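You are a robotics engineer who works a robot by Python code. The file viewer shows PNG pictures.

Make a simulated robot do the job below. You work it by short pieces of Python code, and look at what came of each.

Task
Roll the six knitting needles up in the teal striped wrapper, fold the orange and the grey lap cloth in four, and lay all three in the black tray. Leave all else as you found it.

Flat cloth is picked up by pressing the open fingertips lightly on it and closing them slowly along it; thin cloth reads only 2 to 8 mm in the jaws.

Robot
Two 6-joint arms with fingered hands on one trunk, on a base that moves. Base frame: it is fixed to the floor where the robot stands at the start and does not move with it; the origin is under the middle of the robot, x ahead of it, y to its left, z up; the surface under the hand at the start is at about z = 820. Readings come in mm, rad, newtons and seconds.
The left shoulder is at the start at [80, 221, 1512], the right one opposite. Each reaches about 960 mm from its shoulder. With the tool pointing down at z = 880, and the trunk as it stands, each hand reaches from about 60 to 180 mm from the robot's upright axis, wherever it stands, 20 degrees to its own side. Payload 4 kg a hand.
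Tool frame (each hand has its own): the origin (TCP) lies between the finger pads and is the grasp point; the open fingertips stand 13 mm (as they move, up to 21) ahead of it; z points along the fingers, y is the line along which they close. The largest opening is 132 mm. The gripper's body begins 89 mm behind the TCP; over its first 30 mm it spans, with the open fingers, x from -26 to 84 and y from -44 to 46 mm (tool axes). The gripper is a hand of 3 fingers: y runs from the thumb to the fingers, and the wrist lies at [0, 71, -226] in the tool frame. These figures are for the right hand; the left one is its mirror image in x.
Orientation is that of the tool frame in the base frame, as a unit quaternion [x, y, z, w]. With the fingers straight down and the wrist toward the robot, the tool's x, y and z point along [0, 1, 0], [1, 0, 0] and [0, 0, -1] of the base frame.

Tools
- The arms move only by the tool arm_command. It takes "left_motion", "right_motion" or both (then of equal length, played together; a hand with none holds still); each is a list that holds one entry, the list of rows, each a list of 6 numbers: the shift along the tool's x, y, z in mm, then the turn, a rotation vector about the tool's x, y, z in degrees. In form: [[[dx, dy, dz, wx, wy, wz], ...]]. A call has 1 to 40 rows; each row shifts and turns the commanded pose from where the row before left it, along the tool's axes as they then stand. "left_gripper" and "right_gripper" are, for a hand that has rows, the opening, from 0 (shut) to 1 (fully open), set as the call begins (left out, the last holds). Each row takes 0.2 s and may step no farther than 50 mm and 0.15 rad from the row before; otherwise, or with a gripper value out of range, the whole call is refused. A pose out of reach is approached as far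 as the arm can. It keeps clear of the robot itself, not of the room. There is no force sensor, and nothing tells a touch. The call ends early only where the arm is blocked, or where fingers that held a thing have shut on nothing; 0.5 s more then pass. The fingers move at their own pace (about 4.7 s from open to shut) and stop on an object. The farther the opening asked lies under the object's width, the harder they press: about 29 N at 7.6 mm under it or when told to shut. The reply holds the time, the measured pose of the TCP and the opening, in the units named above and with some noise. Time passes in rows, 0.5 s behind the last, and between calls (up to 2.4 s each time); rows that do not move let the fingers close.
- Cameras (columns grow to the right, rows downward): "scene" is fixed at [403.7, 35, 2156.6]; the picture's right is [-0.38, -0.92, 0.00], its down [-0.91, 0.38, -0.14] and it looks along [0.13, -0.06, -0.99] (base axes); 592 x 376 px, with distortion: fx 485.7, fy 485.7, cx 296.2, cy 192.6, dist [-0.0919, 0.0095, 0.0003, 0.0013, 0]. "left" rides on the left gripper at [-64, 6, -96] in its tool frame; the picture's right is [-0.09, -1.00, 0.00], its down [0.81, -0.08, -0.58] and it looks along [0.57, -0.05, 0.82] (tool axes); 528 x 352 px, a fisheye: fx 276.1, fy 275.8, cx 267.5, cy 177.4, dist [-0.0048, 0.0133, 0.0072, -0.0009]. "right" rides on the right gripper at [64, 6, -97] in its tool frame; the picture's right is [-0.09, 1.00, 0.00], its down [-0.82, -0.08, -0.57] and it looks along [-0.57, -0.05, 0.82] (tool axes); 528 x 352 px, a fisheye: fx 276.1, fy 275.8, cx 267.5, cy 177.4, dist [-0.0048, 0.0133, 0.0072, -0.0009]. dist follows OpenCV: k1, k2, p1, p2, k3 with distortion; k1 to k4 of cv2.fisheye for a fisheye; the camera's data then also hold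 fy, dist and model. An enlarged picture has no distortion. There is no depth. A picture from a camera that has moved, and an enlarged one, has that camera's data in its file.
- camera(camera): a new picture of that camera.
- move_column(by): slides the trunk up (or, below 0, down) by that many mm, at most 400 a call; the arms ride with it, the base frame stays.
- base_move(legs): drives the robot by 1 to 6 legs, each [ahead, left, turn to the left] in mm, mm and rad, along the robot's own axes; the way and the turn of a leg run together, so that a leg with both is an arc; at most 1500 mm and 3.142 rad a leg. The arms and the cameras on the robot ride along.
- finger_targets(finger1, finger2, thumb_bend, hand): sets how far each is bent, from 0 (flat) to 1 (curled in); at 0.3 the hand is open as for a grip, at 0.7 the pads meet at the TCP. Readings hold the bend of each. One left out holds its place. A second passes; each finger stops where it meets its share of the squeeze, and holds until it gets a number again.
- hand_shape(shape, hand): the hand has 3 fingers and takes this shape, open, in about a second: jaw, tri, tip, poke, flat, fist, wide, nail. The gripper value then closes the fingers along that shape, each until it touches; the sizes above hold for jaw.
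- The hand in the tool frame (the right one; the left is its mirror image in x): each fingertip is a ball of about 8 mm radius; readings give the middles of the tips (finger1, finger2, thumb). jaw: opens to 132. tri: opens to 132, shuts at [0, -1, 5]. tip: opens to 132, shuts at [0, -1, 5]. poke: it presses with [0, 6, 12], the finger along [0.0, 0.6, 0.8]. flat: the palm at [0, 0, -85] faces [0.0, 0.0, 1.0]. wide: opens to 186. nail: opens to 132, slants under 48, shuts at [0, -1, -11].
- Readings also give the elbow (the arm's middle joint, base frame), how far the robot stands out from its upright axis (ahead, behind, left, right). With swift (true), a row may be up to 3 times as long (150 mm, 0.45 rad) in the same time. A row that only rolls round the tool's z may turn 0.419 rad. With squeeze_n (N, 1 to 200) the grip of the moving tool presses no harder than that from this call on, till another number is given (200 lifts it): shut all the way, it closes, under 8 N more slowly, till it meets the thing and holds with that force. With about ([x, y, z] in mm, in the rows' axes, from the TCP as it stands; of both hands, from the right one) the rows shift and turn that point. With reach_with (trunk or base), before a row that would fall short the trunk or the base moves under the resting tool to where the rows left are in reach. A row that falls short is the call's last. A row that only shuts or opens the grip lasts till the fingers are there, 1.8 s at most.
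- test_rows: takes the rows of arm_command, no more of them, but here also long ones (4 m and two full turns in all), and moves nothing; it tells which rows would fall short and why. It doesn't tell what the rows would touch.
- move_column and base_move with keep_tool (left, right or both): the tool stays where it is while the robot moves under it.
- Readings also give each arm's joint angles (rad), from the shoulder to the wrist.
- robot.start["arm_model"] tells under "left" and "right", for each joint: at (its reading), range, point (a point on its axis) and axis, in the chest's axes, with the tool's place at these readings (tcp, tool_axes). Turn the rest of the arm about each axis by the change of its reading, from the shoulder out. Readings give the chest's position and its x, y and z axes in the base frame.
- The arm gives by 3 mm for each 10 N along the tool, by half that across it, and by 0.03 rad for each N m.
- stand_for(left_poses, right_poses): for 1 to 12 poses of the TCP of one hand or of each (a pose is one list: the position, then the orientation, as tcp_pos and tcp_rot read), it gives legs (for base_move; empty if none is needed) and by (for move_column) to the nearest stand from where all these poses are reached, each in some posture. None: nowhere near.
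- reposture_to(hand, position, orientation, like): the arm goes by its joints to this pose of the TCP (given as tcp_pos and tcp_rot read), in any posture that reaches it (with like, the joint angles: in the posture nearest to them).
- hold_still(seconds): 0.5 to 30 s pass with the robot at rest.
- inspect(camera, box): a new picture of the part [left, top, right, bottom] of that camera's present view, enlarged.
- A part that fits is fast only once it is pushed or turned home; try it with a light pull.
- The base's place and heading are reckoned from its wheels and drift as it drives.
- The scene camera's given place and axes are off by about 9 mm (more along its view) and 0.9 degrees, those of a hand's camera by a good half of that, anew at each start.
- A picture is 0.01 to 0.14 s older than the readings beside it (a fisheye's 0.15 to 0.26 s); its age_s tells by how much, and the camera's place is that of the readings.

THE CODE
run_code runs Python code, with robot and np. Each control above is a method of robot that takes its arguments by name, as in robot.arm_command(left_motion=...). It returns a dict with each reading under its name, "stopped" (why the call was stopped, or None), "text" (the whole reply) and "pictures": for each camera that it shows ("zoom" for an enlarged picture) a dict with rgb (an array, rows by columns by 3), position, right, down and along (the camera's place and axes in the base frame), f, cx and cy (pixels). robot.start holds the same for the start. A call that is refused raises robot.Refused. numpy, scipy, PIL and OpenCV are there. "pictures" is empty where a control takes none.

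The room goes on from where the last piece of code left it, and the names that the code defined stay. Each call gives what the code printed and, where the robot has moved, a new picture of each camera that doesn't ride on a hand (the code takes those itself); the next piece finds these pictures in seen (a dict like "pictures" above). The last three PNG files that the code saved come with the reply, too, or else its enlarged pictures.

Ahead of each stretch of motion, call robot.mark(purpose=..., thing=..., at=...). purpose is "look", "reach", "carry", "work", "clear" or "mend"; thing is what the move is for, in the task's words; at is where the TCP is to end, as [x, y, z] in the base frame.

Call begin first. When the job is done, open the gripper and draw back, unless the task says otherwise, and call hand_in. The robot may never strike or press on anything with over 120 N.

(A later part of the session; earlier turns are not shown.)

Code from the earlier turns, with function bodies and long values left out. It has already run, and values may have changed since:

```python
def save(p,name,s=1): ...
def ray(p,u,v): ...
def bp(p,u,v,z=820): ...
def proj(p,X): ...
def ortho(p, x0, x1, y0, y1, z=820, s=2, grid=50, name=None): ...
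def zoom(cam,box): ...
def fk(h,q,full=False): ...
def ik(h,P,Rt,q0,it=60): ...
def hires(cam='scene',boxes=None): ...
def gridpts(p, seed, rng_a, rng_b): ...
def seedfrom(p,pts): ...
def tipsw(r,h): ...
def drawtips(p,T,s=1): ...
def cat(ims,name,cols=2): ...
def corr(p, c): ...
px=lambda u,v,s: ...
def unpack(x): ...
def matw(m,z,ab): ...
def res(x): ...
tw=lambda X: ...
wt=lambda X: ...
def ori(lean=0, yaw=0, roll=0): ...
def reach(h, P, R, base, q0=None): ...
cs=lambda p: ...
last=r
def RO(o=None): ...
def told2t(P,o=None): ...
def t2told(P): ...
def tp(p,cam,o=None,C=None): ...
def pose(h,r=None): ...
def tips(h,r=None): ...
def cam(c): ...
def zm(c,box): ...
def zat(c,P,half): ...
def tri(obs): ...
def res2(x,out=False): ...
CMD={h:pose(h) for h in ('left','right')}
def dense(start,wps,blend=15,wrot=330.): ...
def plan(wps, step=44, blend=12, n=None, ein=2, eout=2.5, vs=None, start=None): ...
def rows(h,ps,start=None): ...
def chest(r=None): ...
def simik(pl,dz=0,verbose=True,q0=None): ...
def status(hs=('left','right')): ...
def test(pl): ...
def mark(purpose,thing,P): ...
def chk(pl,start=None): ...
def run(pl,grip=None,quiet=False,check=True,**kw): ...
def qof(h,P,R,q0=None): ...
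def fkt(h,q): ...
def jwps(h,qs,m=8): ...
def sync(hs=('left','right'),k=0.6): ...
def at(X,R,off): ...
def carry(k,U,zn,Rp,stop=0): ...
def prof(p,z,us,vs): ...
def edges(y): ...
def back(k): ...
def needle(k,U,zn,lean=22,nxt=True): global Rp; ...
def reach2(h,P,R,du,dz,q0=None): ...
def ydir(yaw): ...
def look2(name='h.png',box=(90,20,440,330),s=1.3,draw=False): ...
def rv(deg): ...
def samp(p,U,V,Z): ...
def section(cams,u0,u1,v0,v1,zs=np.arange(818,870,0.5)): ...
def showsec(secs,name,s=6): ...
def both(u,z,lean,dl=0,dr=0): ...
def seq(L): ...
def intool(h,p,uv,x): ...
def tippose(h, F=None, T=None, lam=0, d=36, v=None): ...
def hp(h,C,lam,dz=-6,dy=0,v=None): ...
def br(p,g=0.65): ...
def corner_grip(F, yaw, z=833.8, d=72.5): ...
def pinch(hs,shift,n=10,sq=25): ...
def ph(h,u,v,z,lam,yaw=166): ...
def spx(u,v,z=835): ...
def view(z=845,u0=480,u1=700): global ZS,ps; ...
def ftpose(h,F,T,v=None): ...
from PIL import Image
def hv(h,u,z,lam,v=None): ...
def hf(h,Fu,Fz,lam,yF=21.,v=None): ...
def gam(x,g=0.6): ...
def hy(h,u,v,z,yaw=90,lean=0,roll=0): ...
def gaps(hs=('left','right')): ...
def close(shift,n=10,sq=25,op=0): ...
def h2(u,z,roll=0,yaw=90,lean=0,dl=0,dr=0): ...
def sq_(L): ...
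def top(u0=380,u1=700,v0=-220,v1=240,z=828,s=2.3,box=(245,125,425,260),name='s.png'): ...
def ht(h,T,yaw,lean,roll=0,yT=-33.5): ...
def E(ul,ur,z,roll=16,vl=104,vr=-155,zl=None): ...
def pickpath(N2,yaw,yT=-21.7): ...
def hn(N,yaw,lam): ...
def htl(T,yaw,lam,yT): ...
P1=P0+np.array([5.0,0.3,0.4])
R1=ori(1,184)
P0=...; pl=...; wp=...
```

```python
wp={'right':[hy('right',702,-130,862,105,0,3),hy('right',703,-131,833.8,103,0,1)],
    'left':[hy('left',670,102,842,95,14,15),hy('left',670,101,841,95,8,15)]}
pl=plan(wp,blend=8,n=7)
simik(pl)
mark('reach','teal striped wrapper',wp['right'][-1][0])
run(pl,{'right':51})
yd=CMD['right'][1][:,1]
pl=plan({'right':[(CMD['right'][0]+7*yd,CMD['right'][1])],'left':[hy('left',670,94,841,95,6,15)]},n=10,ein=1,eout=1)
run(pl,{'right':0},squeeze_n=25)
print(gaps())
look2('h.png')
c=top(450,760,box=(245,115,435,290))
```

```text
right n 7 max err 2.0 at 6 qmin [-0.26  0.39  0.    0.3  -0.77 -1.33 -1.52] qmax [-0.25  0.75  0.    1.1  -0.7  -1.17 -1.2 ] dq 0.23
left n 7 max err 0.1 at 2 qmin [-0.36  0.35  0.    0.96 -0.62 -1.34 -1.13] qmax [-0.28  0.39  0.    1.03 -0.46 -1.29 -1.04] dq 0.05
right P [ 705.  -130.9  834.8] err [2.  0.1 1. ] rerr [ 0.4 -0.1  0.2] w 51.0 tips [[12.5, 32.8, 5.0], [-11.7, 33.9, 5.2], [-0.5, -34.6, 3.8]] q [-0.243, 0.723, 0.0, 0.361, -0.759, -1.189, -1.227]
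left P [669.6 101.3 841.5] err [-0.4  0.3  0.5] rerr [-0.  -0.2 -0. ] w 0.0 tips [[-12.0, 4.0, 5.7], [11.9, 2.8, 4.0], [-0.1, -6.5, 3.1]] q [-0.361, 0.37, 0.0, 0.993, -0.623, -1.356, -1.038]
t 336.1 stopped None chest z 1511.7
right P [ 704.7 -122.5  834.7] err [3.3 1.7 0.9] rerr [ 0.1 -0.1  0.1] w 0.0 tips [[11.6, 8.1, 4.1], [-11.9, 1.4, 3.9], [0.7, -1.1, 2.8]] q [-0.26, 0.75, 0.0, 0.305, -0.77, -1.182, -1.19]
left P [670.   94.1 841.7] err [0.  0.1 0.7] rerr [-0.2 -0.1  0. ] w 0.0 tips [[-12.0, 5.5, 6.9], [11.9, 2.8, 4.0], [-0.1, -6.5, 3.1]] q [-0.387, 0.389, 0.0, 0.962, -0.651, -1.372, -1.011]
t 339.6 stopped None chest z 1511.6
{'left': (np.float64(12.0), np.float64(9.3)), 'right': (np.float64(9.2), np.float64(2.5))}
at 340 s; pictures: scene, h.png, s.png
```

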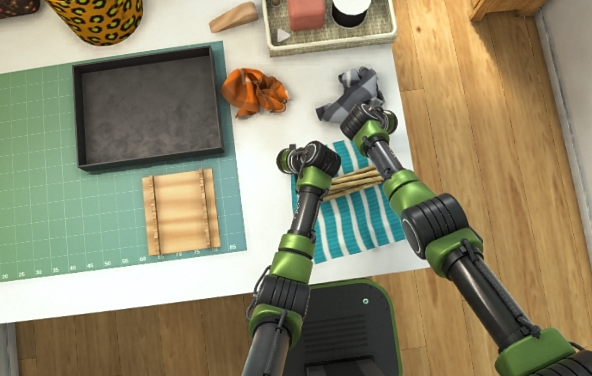

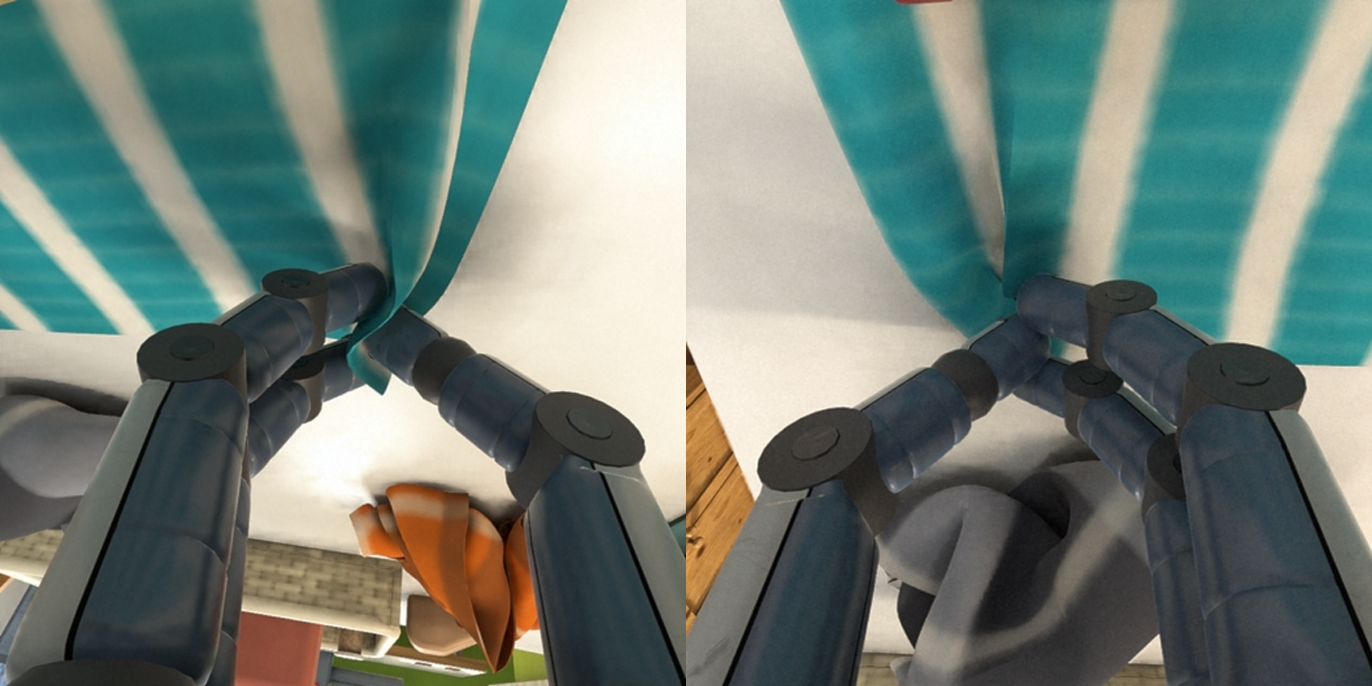

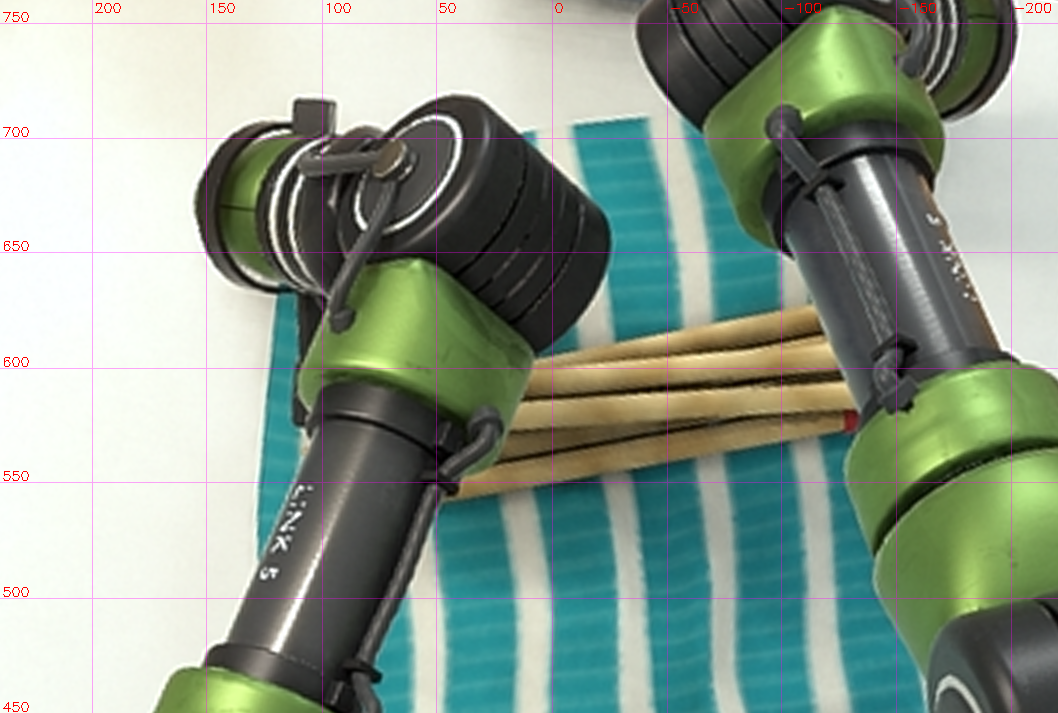

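```python
pts=[(658,851,0,16),(640,877,-2,20),(612,893,-5,24),(589,896,-7,28),(568,889,-9,32),(550,875,-11,35),(539,863,-12,36),(534,854,-13,36)]
wp={'left':[hy('left',u,95+dv,z,93,6,r) for u,z,dv,r in pts],
    'right':[hy('right',u+33,-125+dv,z,101,0,r if i else 10) for i,(u,z,dv,r) in enumerate(pts)]}
pl=plan(wp,blend=5,step=20)
simik(pl)
mark('work','teal striped wrapper',wp['left'][-1][0])
run(pl)
print(gaps())
look2('h.png')
c=top(400,720,box=(245,125,435,300))
```

```text
left n 15 max err 0.2 at 3 qmin [-0.67 -0.1   0.    0.93 -0.83 -1.52 -1.  ] qmax [-0.39  0.4   0.    1.56 -0.65 -1.37 -0.55] dq 0.1
right n 15 max err 0.2 at 13 qmin [-0.35 -0.16  0.    0.35 -0.91 -1.31 -1.26] qmax [-0.26  0.73  0.    1.59 -0.74 -1.09 -0.87] dq 0.25
left P [533.   82.3 855. ] err [-1.   0.3  1. ] rerr [-0.  -0.3 -0.1] w 0.0 tips [[-12.0, 5.5, 6.9], [11.9, 2.8, 4.0], [-0.1, -6.5, 3.1]] q [-0.677, -0.106, 0.0, 1.518, -0.831, -1.436, -0.543]
right P [ 566.6 -138.   854.3] err [-0.4  0.   0.3] rerr [ 0.  -0.1 -0.1] w 1.2 tips [[12.4, 3.5, 3.0], [-12.0, 2.5, 2.9], [-0.2, 0.1, -2.1]] q [-0.349, -0.173, 0.0, 1.562, -0.913, -1.094, -0.867]
t 343.5 stopped None chest z 1511.7
{'left': (np.float64(12.0), np.float64(9.3)), 'right': (np.float64(3.4), np.float64(2.4))}
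at 344 s; pictures: scene, h.png, s.png
```

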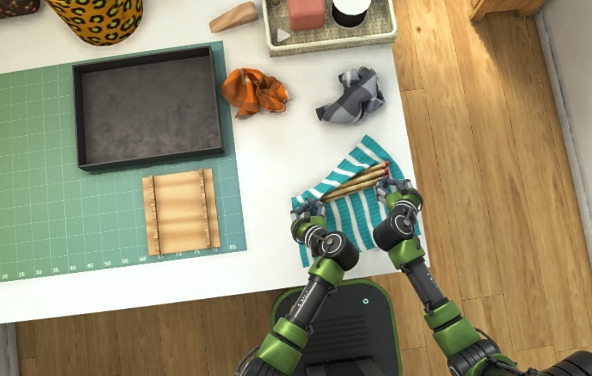

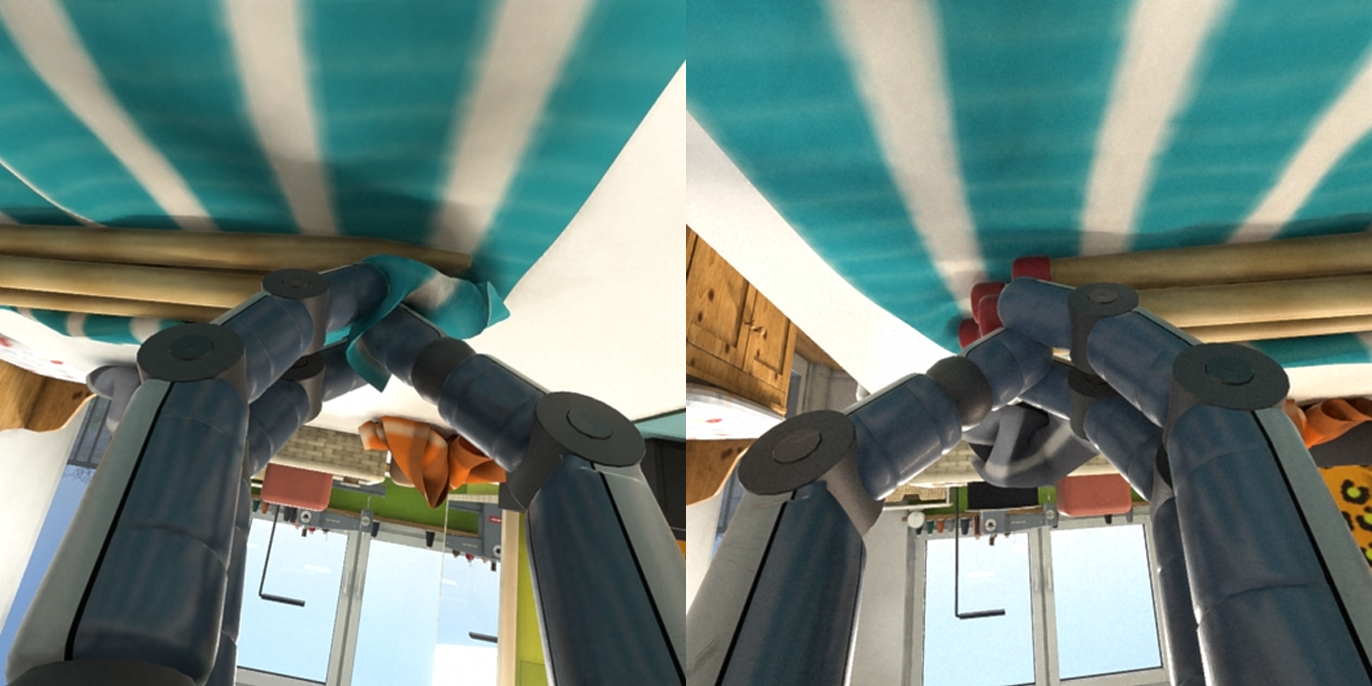

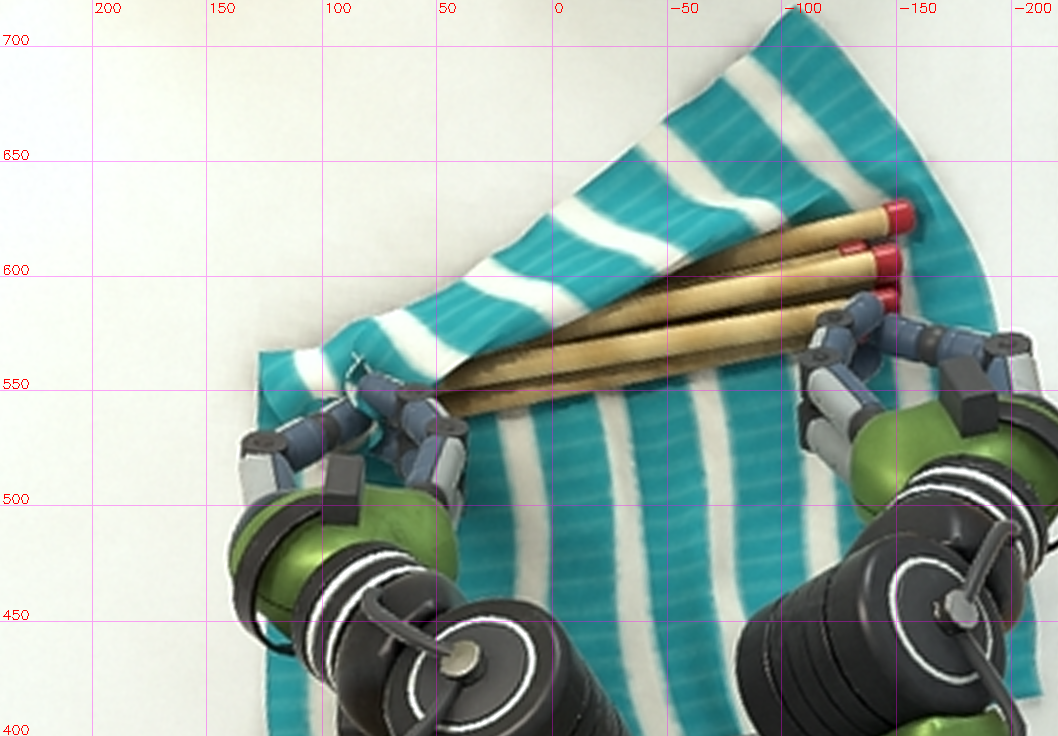

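```python
wp={'right':[hy('right',572,-136,880,105,0,28),hy('right',635,-108,890,120,0,10),hy('right',672,-90,862,130,0,0)]}
pl=plan(wp,blend=14,step=36)
simik(pl)
mark('mend','teal striped wrapper',[672,-90,834])
run(pl,{'right':54})
look2('h.png')
b=cam('right')
Image.fromarray(np.array(ortho(b,590,740,-190,10,z=823,s=4.5,grid=10))).save('o.png')
```

```text
right n 10 max err 0.2 at 9 qmin [-0.34 -0.15  0.    0.96 -0.88 -1.28 -1.75] qmax [-0.3   0.42  0.    1.61 -0.67 -1.11 -0.93] dq 0.16
right P [671.3 -90.  862.5] err [-0.7 -0.   0.5] rerr [ 0.2 -0.1 -0. ] w 54.3 tips [[12.2, 35.2, 4.9], [-11.7, 34.3, 5.4], [-0.5, -36.4, 4.2]] q [-0.323, 0.396, 0.0, 1.018, -0.689, -1.199, -1.768]
t 346.8 stopped None chest z 1511.6
at 347 s; pictures: scene, h.png, o.png
```

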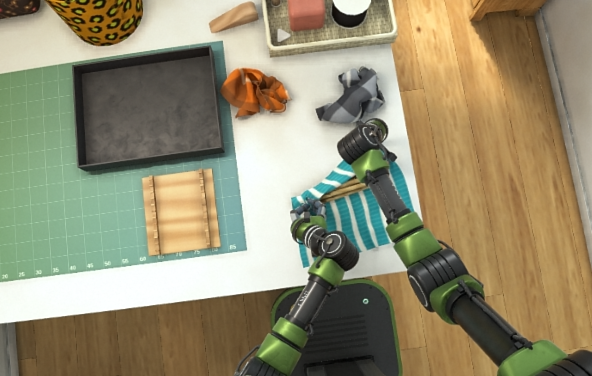

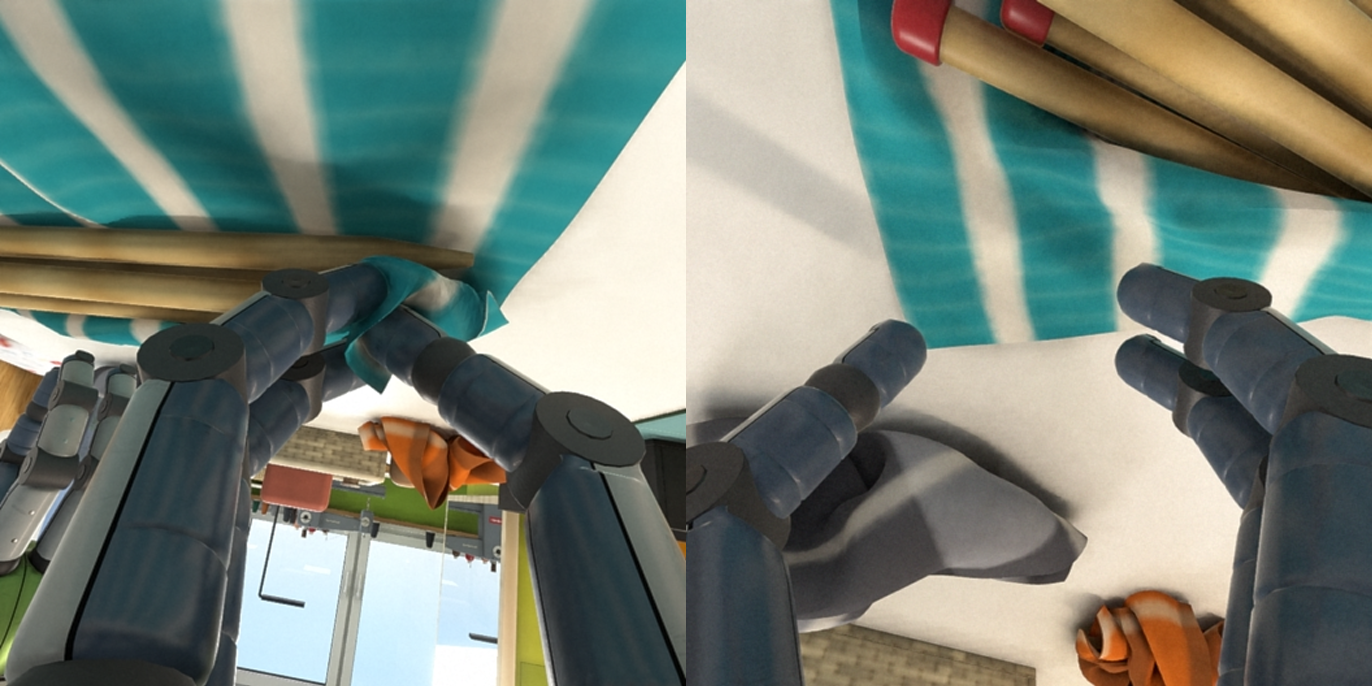

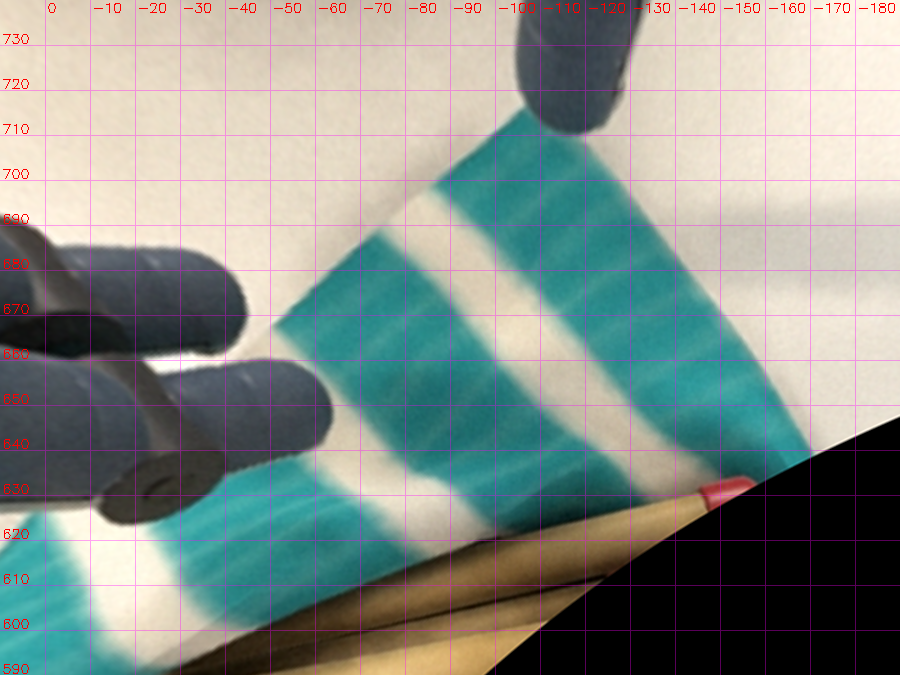

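```python
wp={'right':[hy('right',677.5,-92,833.5,130,0,0)]}
pl=plan(wp,n=4)
mark('reach','teal striped wrapper',wp['right'][-1][0])
run(pl,{'right':54})
yd=CMD['right'][1][:,1]
close({'right':13*yd},n=10)
look2('h.png')
```

```text
right P [677.5 -92.2 834.6] err [-0.  -0.2  1.1] rerr [ 0.2 -0.  -0. ] w 55.2 tips [[12.2, 35.2, 4.9], [-12.6, 34.5, 5.0], [-0.5, -36.4, 4.2]] q [-0.314, 0.456, 0.0, 0.838, -0.724, -1.105, -1.688]
t 348.4 stopped None chest z 1511.6
right P [669.5 -82.6 834. ] err [ 0.3 -0.6  0.5] rerr [-0.1 -0.1 -0. ] w 0.9 tips [[11.8, 12.3, 2.0], [-12.1, 4.1, 4.4], [0.3, 5.3, -1.8]] q [-0.339, 0.438, 0.0, 0.864, -0.728, -1.127, -1.674]
t 353.5 stopped None chest z 1511.7
gaps {'right': (np.float64(7.0), np.float64(-1.2))}
at 354 s; pictures: scene, h.png
```

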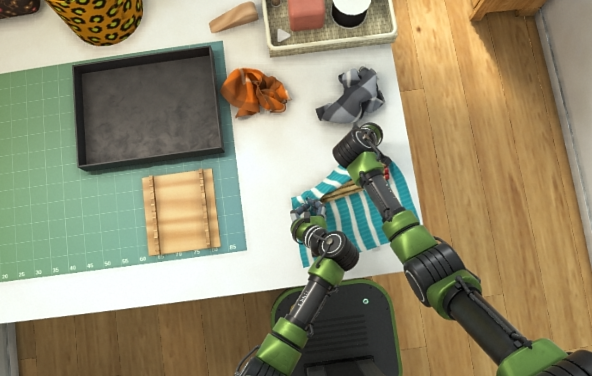

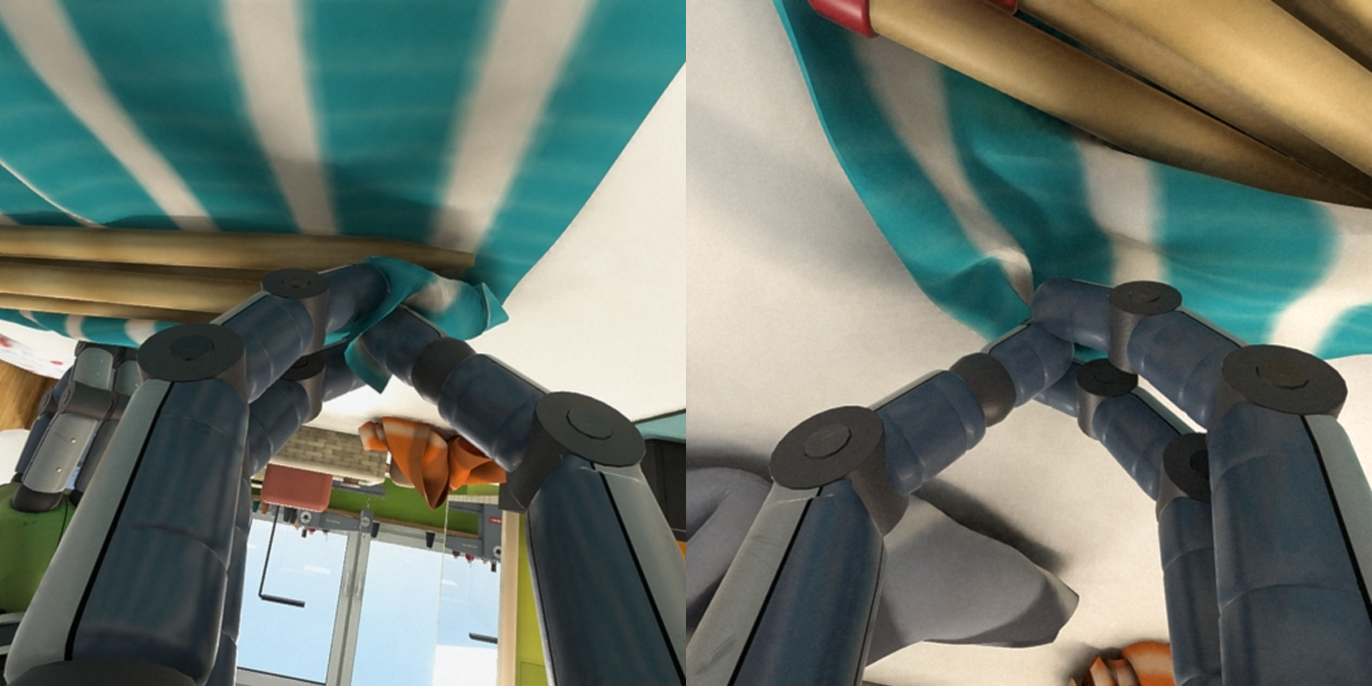

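```python
wp={'right':[hy('right',668,-86,848,128,0,3),hy('right',662,-96,866,122,0,10)]}
pl=plan(wp,n=5,blend=4)
mark('work','teal striped wrapper',[580,-122,860])
run(pl)
print(gaps())
look2('h.png')
```

```text
STOPPED time_s: 355.0
left_tcp_pos: [537.6, -68.0, 854.8]
left_tcp_rot: [0.939, -0.139, 0.299, 0.1]
left_grip_width: 0.0
left_shape: jaw
left_bend: [0.71, 0.72, 0.72]
left_fingertips: [[-12.0, 5.5, 6.9], [11.9, 2.8, 4.0], [-0.1, -6.5, 3.1]]
left_joint angles: [-0.677, -0.106, 0.0, 1.52, -0.831, -1.438, -0.543]
left_elbow: [203.0, 199.0, 1135.0]
right_tcp_pos: [613.0, -274.5, 865.9]
right_tcp_rot: [-0.144, 0.986, 0.015, 0.088]
right_grip_width: 0.3
right_shape: jaw
right_bend: [0.7, 0.72, 0.74]
right_fingertips: [[11.9, 10.7, 1.8], [-12.1, 4.1, 4.4], [0.3, 5.3, -1.8]]
right_joint angles: [-0.302, 0.267, 0.0, 1.206, -0.677, -1.185, -1.609]
right_elbow: [216.0, -224.0, 1160.0]
right joints allow a turn about the tool's z of: [5.061, -1.047]
trunk travel left (down, up): [-764.0, 76.0]
robot x, y, heading: [67.1, 10.1, -0.282]
stands out: [640.0, 290.0, 320.0, 310.0]
chest position: [68.1, 7.0, 1511.6]
chest axes: [[0.9599, -0.2802, -0.0018], [0.2802, 0.9599, 0.0001], [0.0017, -0.0006, 1.0]]
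stopped in row 5 (right hand): the held thing left the tool; the commanded pose is now the measured one
right P [662.1 -96.1 865.9] err [0. 0. 0.] rerr [0. 0. 0.] w 0.3 tips [[11.9, 10.7, 1.8], [-12.1, 4.1, 4.4], [0.3, 5.3, -1.8]] q [-0.302, 0.267, 0.0, 1.206, -0.677, -1.185, -1.609]
t 355.0 stopped stopped in row 5 (right hand): the held thing left the tool; the commanded pose is now the measured one chest z 1511.6
{'left': (np.float64(12.0), np.float64(9.3)), 'right': (np.float64(5.4), np.float64(-1.2))}
at 355 s; pictures: scene, h.png
```

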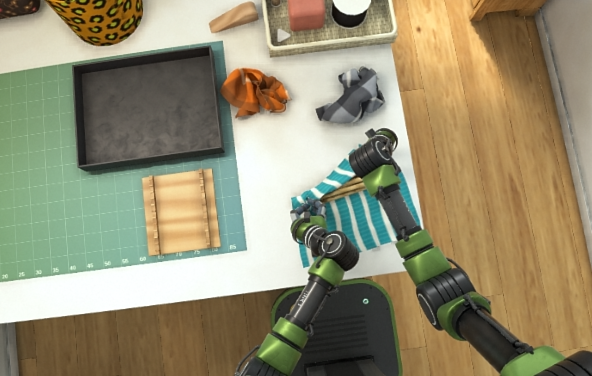

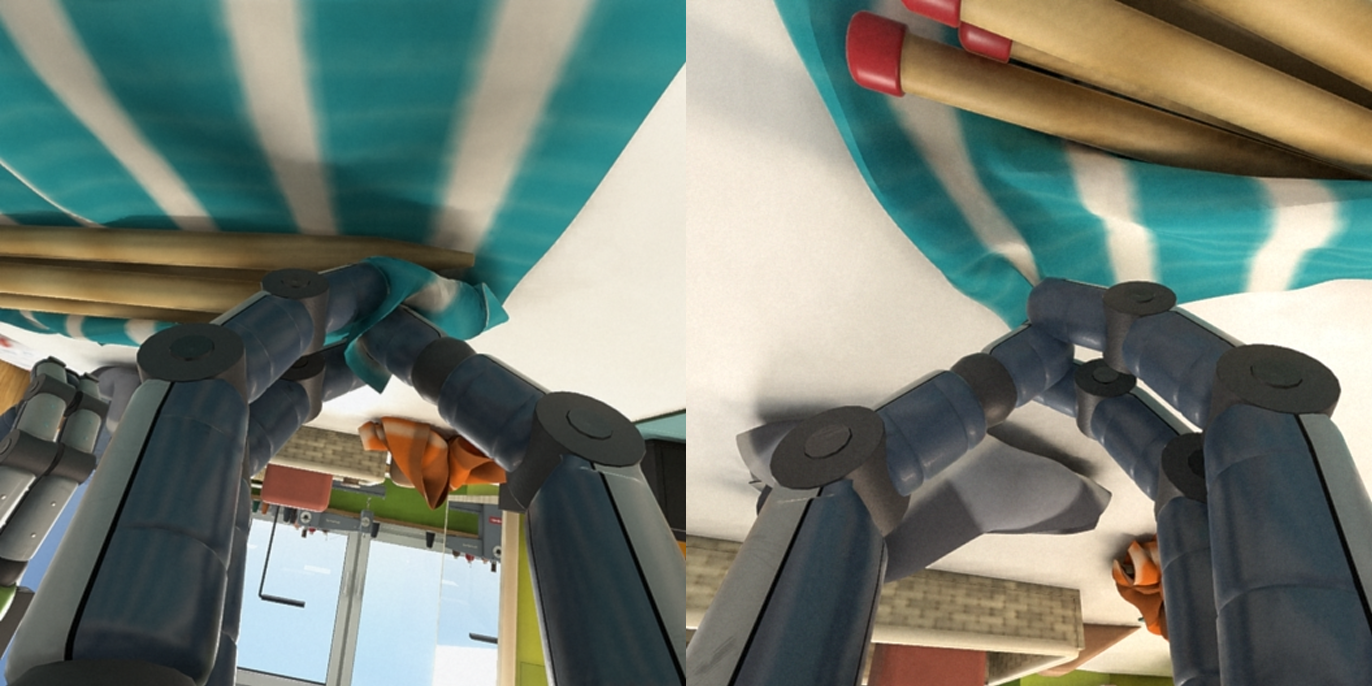

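```python
a=zat('left',[662,-96,850],40); b=zm('right',[180,100,340,260])
cat([a['rgb'],b['rgb']],'h.png')
c=top(520,760,box=(285,115,415,235),s=3,v0=-220,v1=140)
```

```text
at 355 s; pictures: h.png, s.png
```

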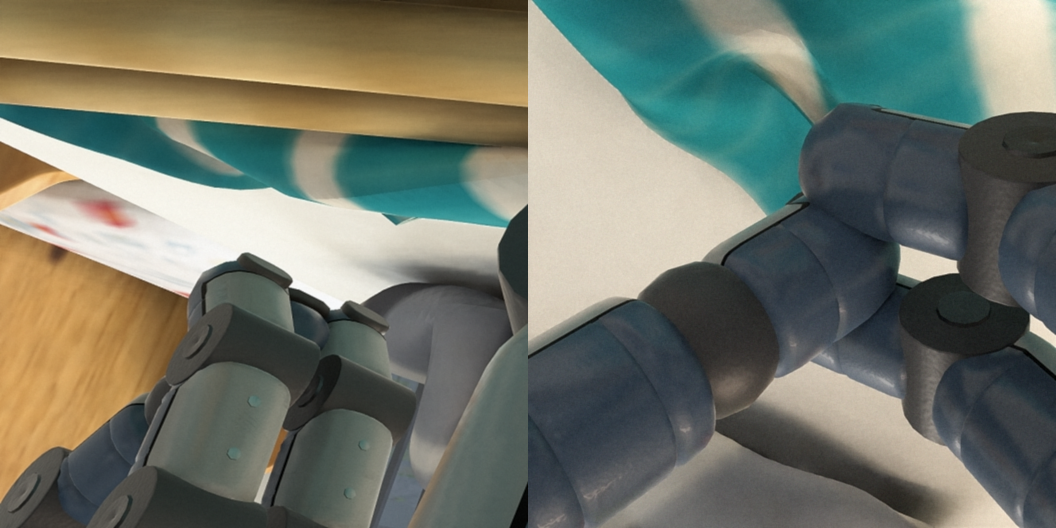

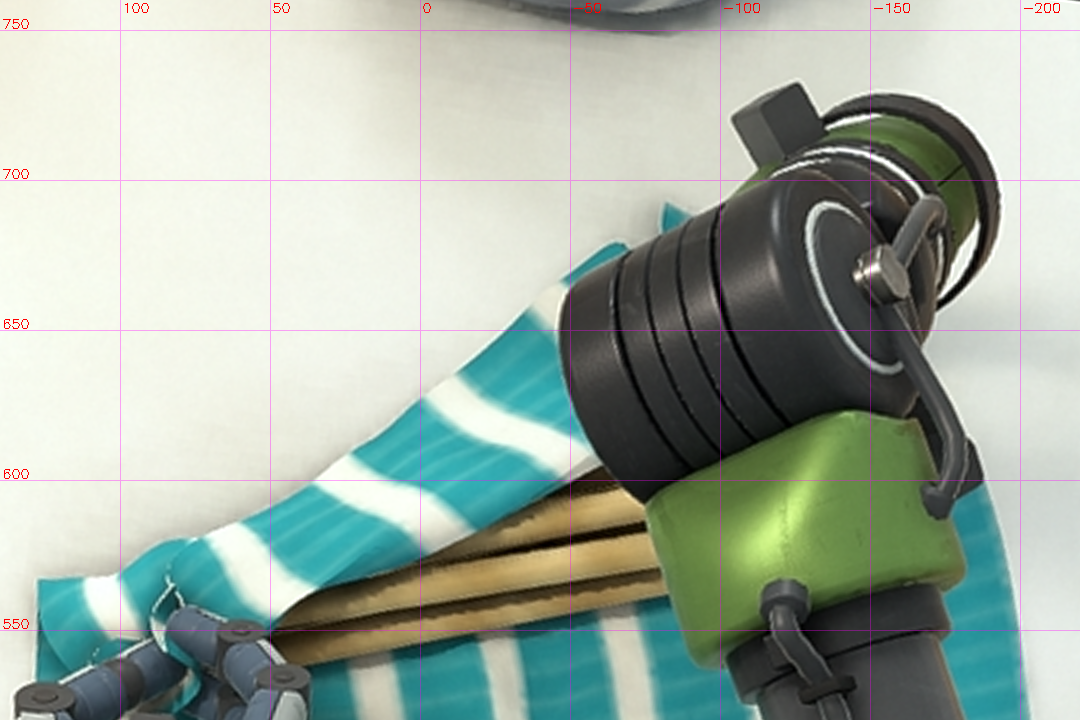

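```python
wp={'right':[hy('right',670,-90,862,128,0,0)]}
pl=plan(wp,n=9)
mark('mend','teal striped wrapper',[672,-88,834])
run(pl,{'right':56})
b=zm('right',[150,70,380,260]); Image.fromarray(b['rgb']).resize((900,743),Image.LANCZOS).save('h.png')
Image.fromarray(np.array(ortho(b,590,740,-190,10,z=826,s=4.5,grid=10))).save('o.png')
```

```text
right P [670.  -89.7 862. ] err [-0.   0.3 -0. ] rerr [-0.1 -0.1 -0. ] w 55.5 tips [[11.4, 35.3, 5.6], [-12.0, 36.1, 5.4], [1.0, -37.0, 4.3]] q [-0.328, 0.403, 0.0, 1.004, -0.702, -1.223, -1.731]
t 357.5 stopped None chest z 1511.6
at 357 s; pictures: scene, h.png, o.png
```

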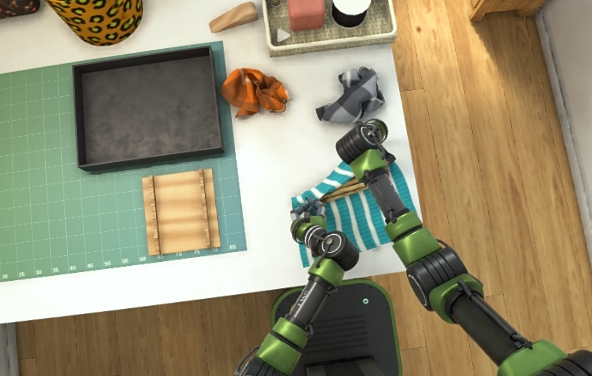

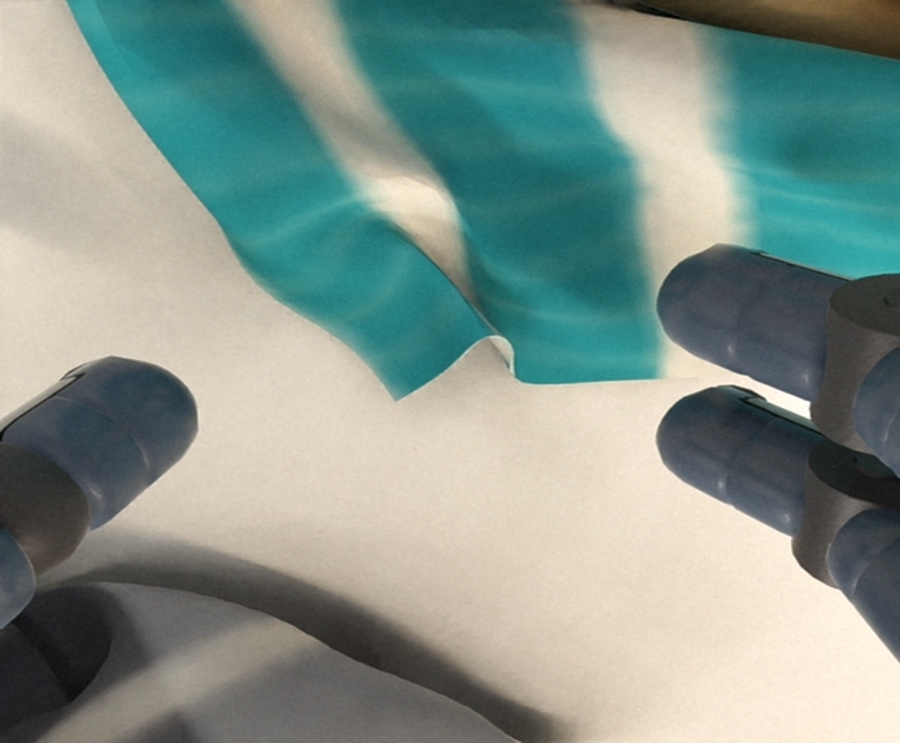

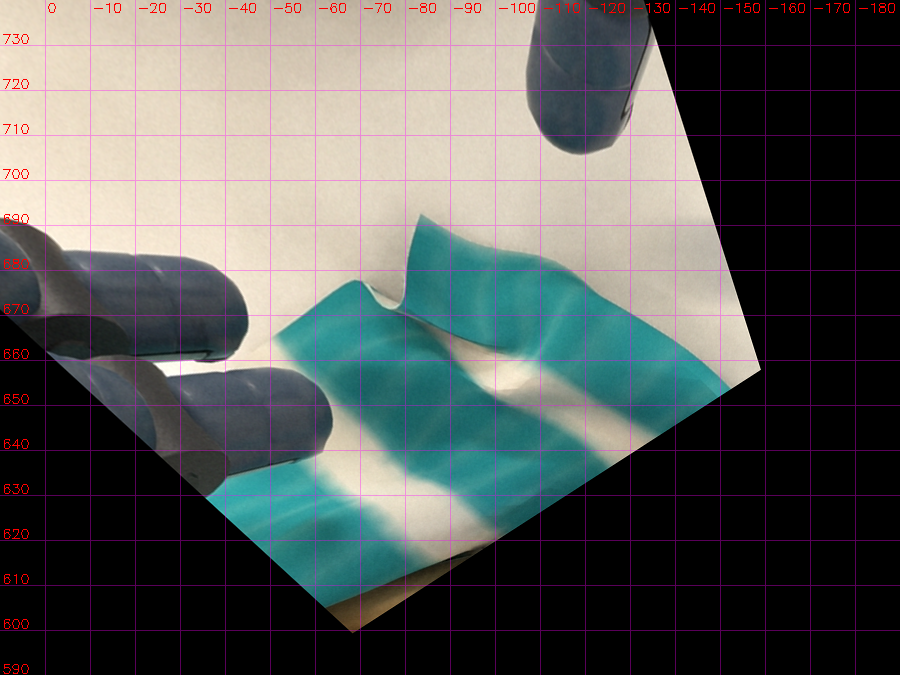

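```python
a=zat('left',[672,-85,830],20); Image.fromarray(a['rgb']).resize((1056,1056),Image.LANCZOS).save('h.png')
print(a['rgb'].shape,a['position'],b['rgb'].shape,b['position'])
for nm,uv in (('corner',(398,400)),('notch',(495,338)),('edge',(520,382)),('side',(250,270))):
    uvp=(uv[0]*b['rgb'].shape[1]/900,uv[1]*b['rgb'].shape[0]/743)
    for z in (822,832,842):
        X=bp(b,uvp[0],uvp[1],z); print(nm,z,np.round(X,1),np.round(np.array(proj(a,X))*2))
```

```text
(528, 528, 3) [424.531  79.208 897.844] (528, 528, 3) [ 614.715 -121.383  955.148]
corner 822 [694.5 -81.9 822. ] [[818. 558.]]
corner 832 [688.5 -84.8 832. ] [[688. 653.]]
corner 842 [682.6 -87.8 842. ] [[549. 753.]]
notch 822 [674.  -76.3 822. ] [[752. 464.]]
notch 832 [669.5 -79.7 832. ] [[615. 569.]]
notch 842 [665.1 -83.  842. ] [[471. 681.]]
edge 822 [680.  -67.2 822. ] [[922. 517.]]
edge 832 [675.1 -71.3 832. ] [[780. 619.]]
edge 842 [670.2 -75.4 842. ] [[630. 726.]]
side 822 [ 682.2 -114.9  822. ] [[274. 420.]]
side 832 [ 677.1 -115.4  832. ] [[164. 525.]]
side 842 [ 672.1 -115.9  842. ] [[ 48. 635.]]
at 357 s; pictures: h.png
```

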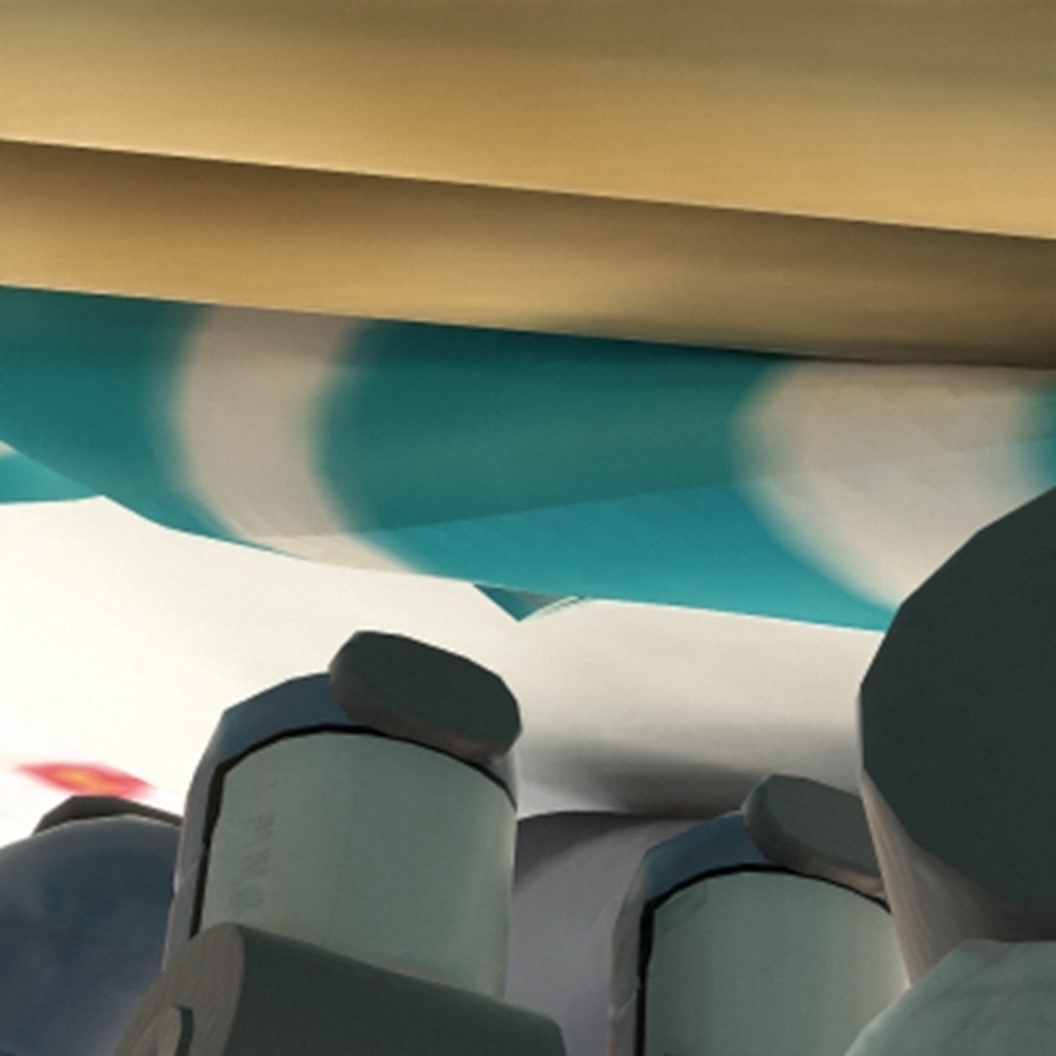

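```python
wp={'right':[hy('right',663,-95,850,138,0,0),hy('right',662,-95,833.3,140,0,0)]}
pl=plan(wp,n=6,blend=5)
mark('reach','teal striped wrapper',wp['right'][-1][0])
run(pl,{'right':37})
yd=CMD['right'][1][:,1]
close({'right':2*yd},n=18,sq=7)
look2('h.png')
```

```text
right P [662.3 -94.7 834.9] err [0.3 0.3 1.6] rerr [-0.1  0.2  0. ] w 36.3 tips [[12.1, 25.5, 3.8], [-12.0, 25.6, 5.0], [0.0, -28.5, 4.6]] q [-0.309, 0.36, 0.0, 0.988, -0.679, -1.038, -1.883]
t 359.2 stopped None chest z 1511.7
right P [661.9 -93.6 835.7] err [1.4 0.1 2.4] rerr [0.  0.2 0. ] w 0.0 tips [[11.6, 8.3, 4.6], [-12.2, 11.7, 5.9], [-0.3, -4.3, 4.4]] q [-0.311, 0.358, 0.0, 0.993, -0.677, -1.04, -1.883]
t 364.8 stopped None chest z 1511.7
gaps {'right': (np.float64(12.6), np.float64(16.0))}
at 365 s; pictures: scene, h.png
```

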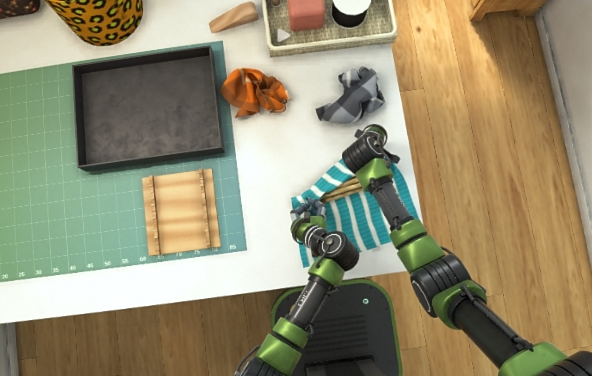

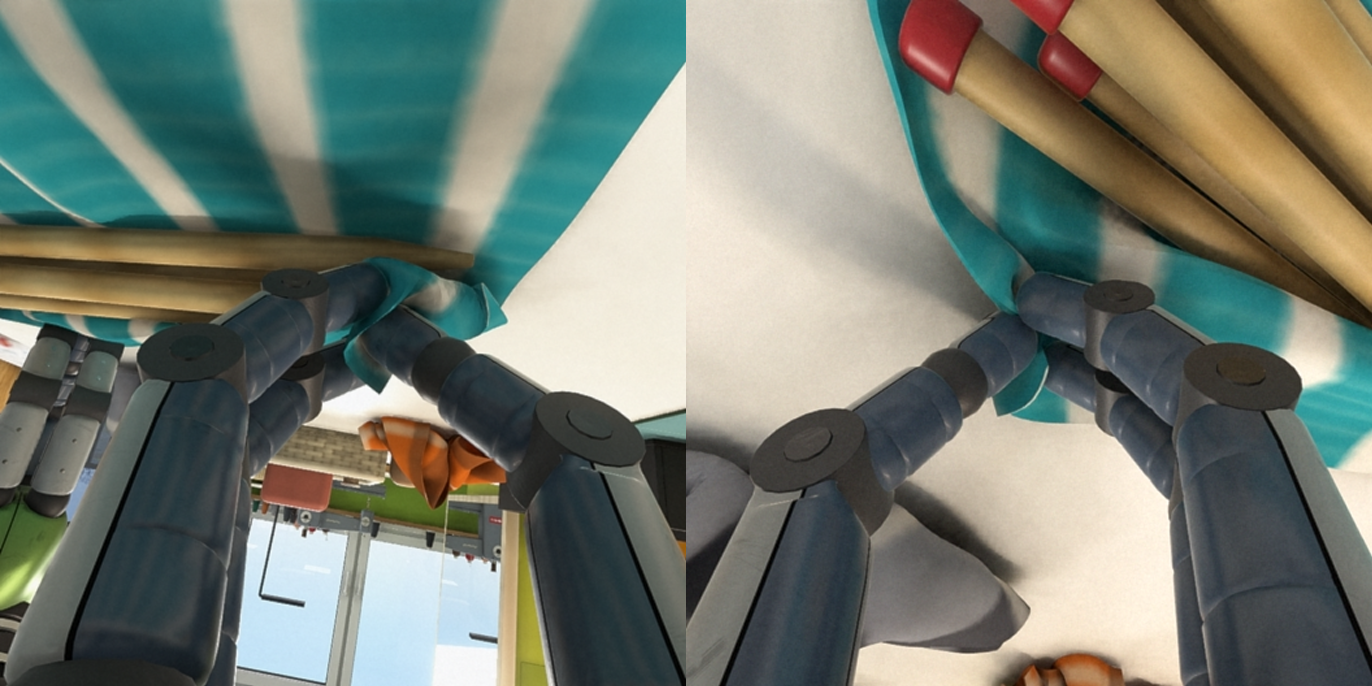

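```python
wp={'right':[hy('right',658,-102,856,130,0,8),hy('right',637,-115,877,115,0,20),hy('right',613,-122,883,106,0,29),hy('right',595,-124,874,102,0,35),hy('right',585,-125,863,101,0,37)]}
pl=plan(wp,blend=5,step=20)
mark('work','teal striped wrapper',wp['right'][-1][0])
run(pl)
print(gaps())
look2('h.png')
c=top(480,700,box=(275,135,425,245),s=2.8,v0=-220,v1=160)
```

```text
right P [ 585.4 -125.7  863.5] err [ 0.4 -0.7  0.5] rerr [-0.1 -0.1 -0. ] w 0.0 tips [[11.9, 5.7, 4.4], [-12.0, 8.4, 6.5], [0.3, -0.4, 3.7]] q [-0.368, -0.129, 0.0, 1.543, -0.916, -1.115, -0.86]
t 369.6 stopped None chest z 1511.7
{'left': (np.float64(12.0), np.float64(9.3)), 'right': (np.float64(6.1), np.float64(8.8))}
at 370 s; pictures: scene, h.png, s.png
```

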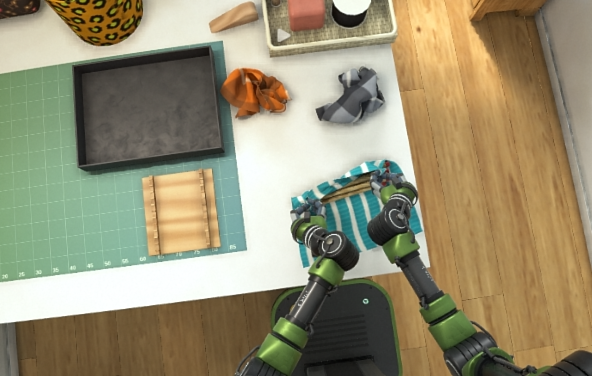

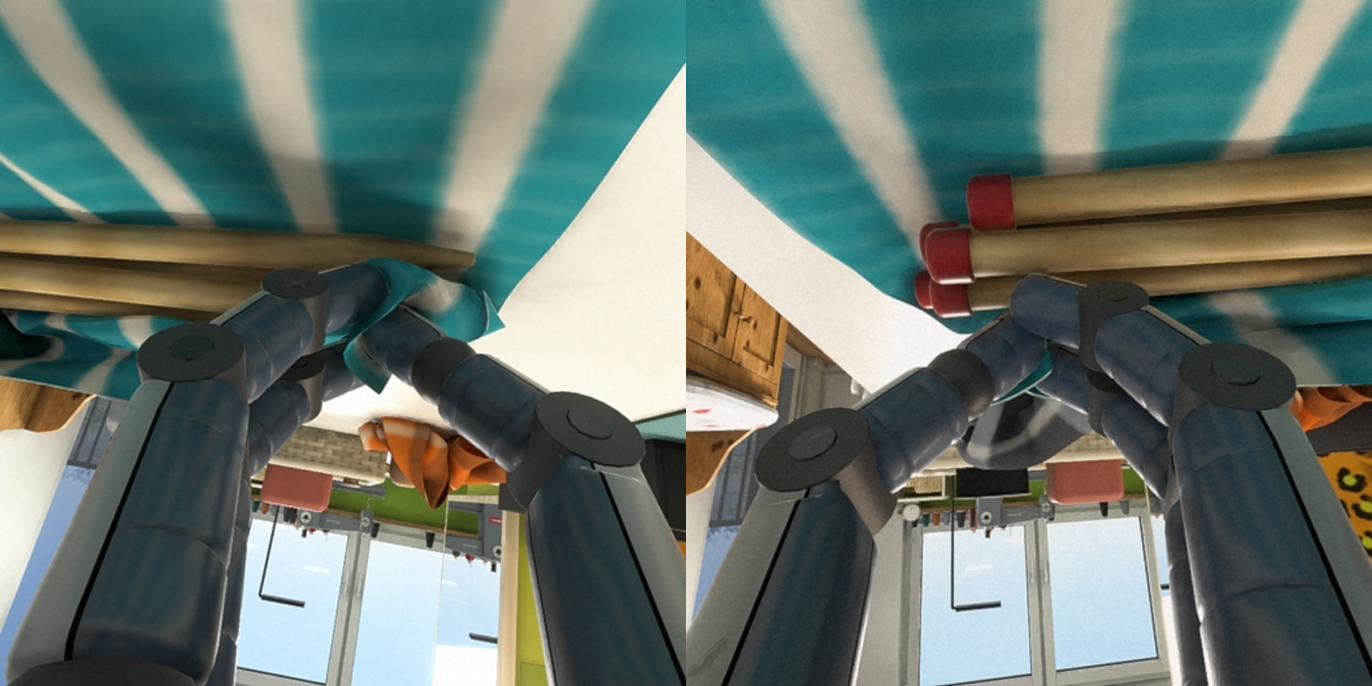

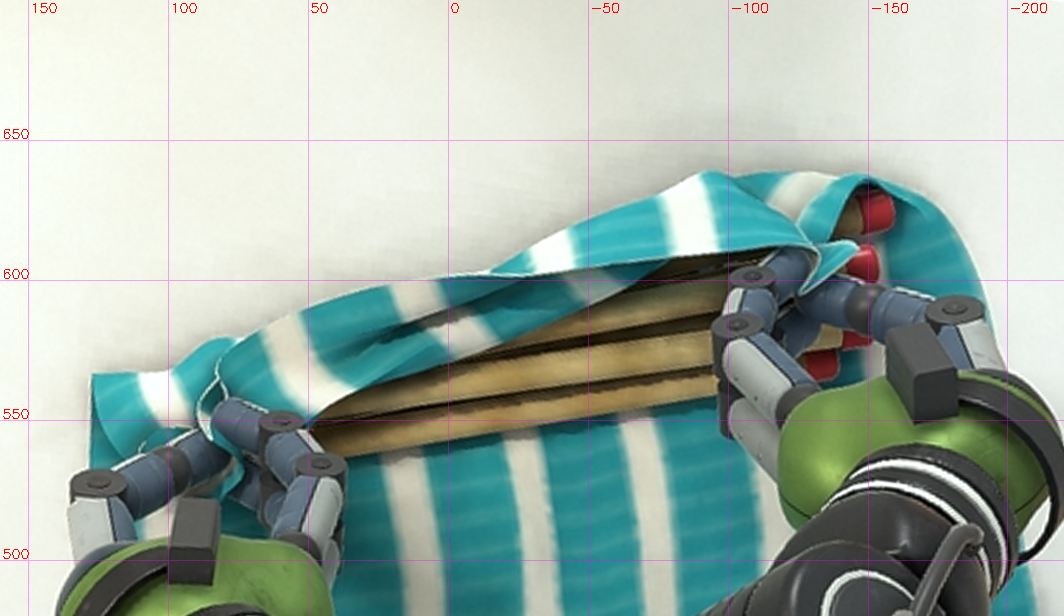

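```python
wp={'right':[hy('right',579,-128,870,100,0,39),hy('right',565,-133,868,99,0,42),hy('right',556,-135,858,98,0,44)]}
pl=plan(wp,blend=4,n=7)
mark('work','teal striped wrapper',wp['right'][-1][0])
run(pl)
print(gaps())
look2('h.png')
c=top(480,700,box=(275,135,425,245),s=2.8,v0=-220,v1=160)
```

```text
right P [ 556.4 -135.6  858.1] err [ 0.4 -0.6  0.1] rerr [ 0.2  0.  -0. ] w 0.0 tips [[12.1, 5.9, 5.3], [-12.0, 8.4, 6.5], [-0.3, -1.5, 3.0]] q [-0.408, -0.229, 0.0, 1.564, -1.031, -1.082, -0.618]
t 371.6 stopped None chest z 1511.6
{'left': (np.float64(12.0), np.float64(9.3)), 'right': (np.float64(7.4), np.float64(9.9))}
at 373 s; pictures: scene, h.png, s.png
```

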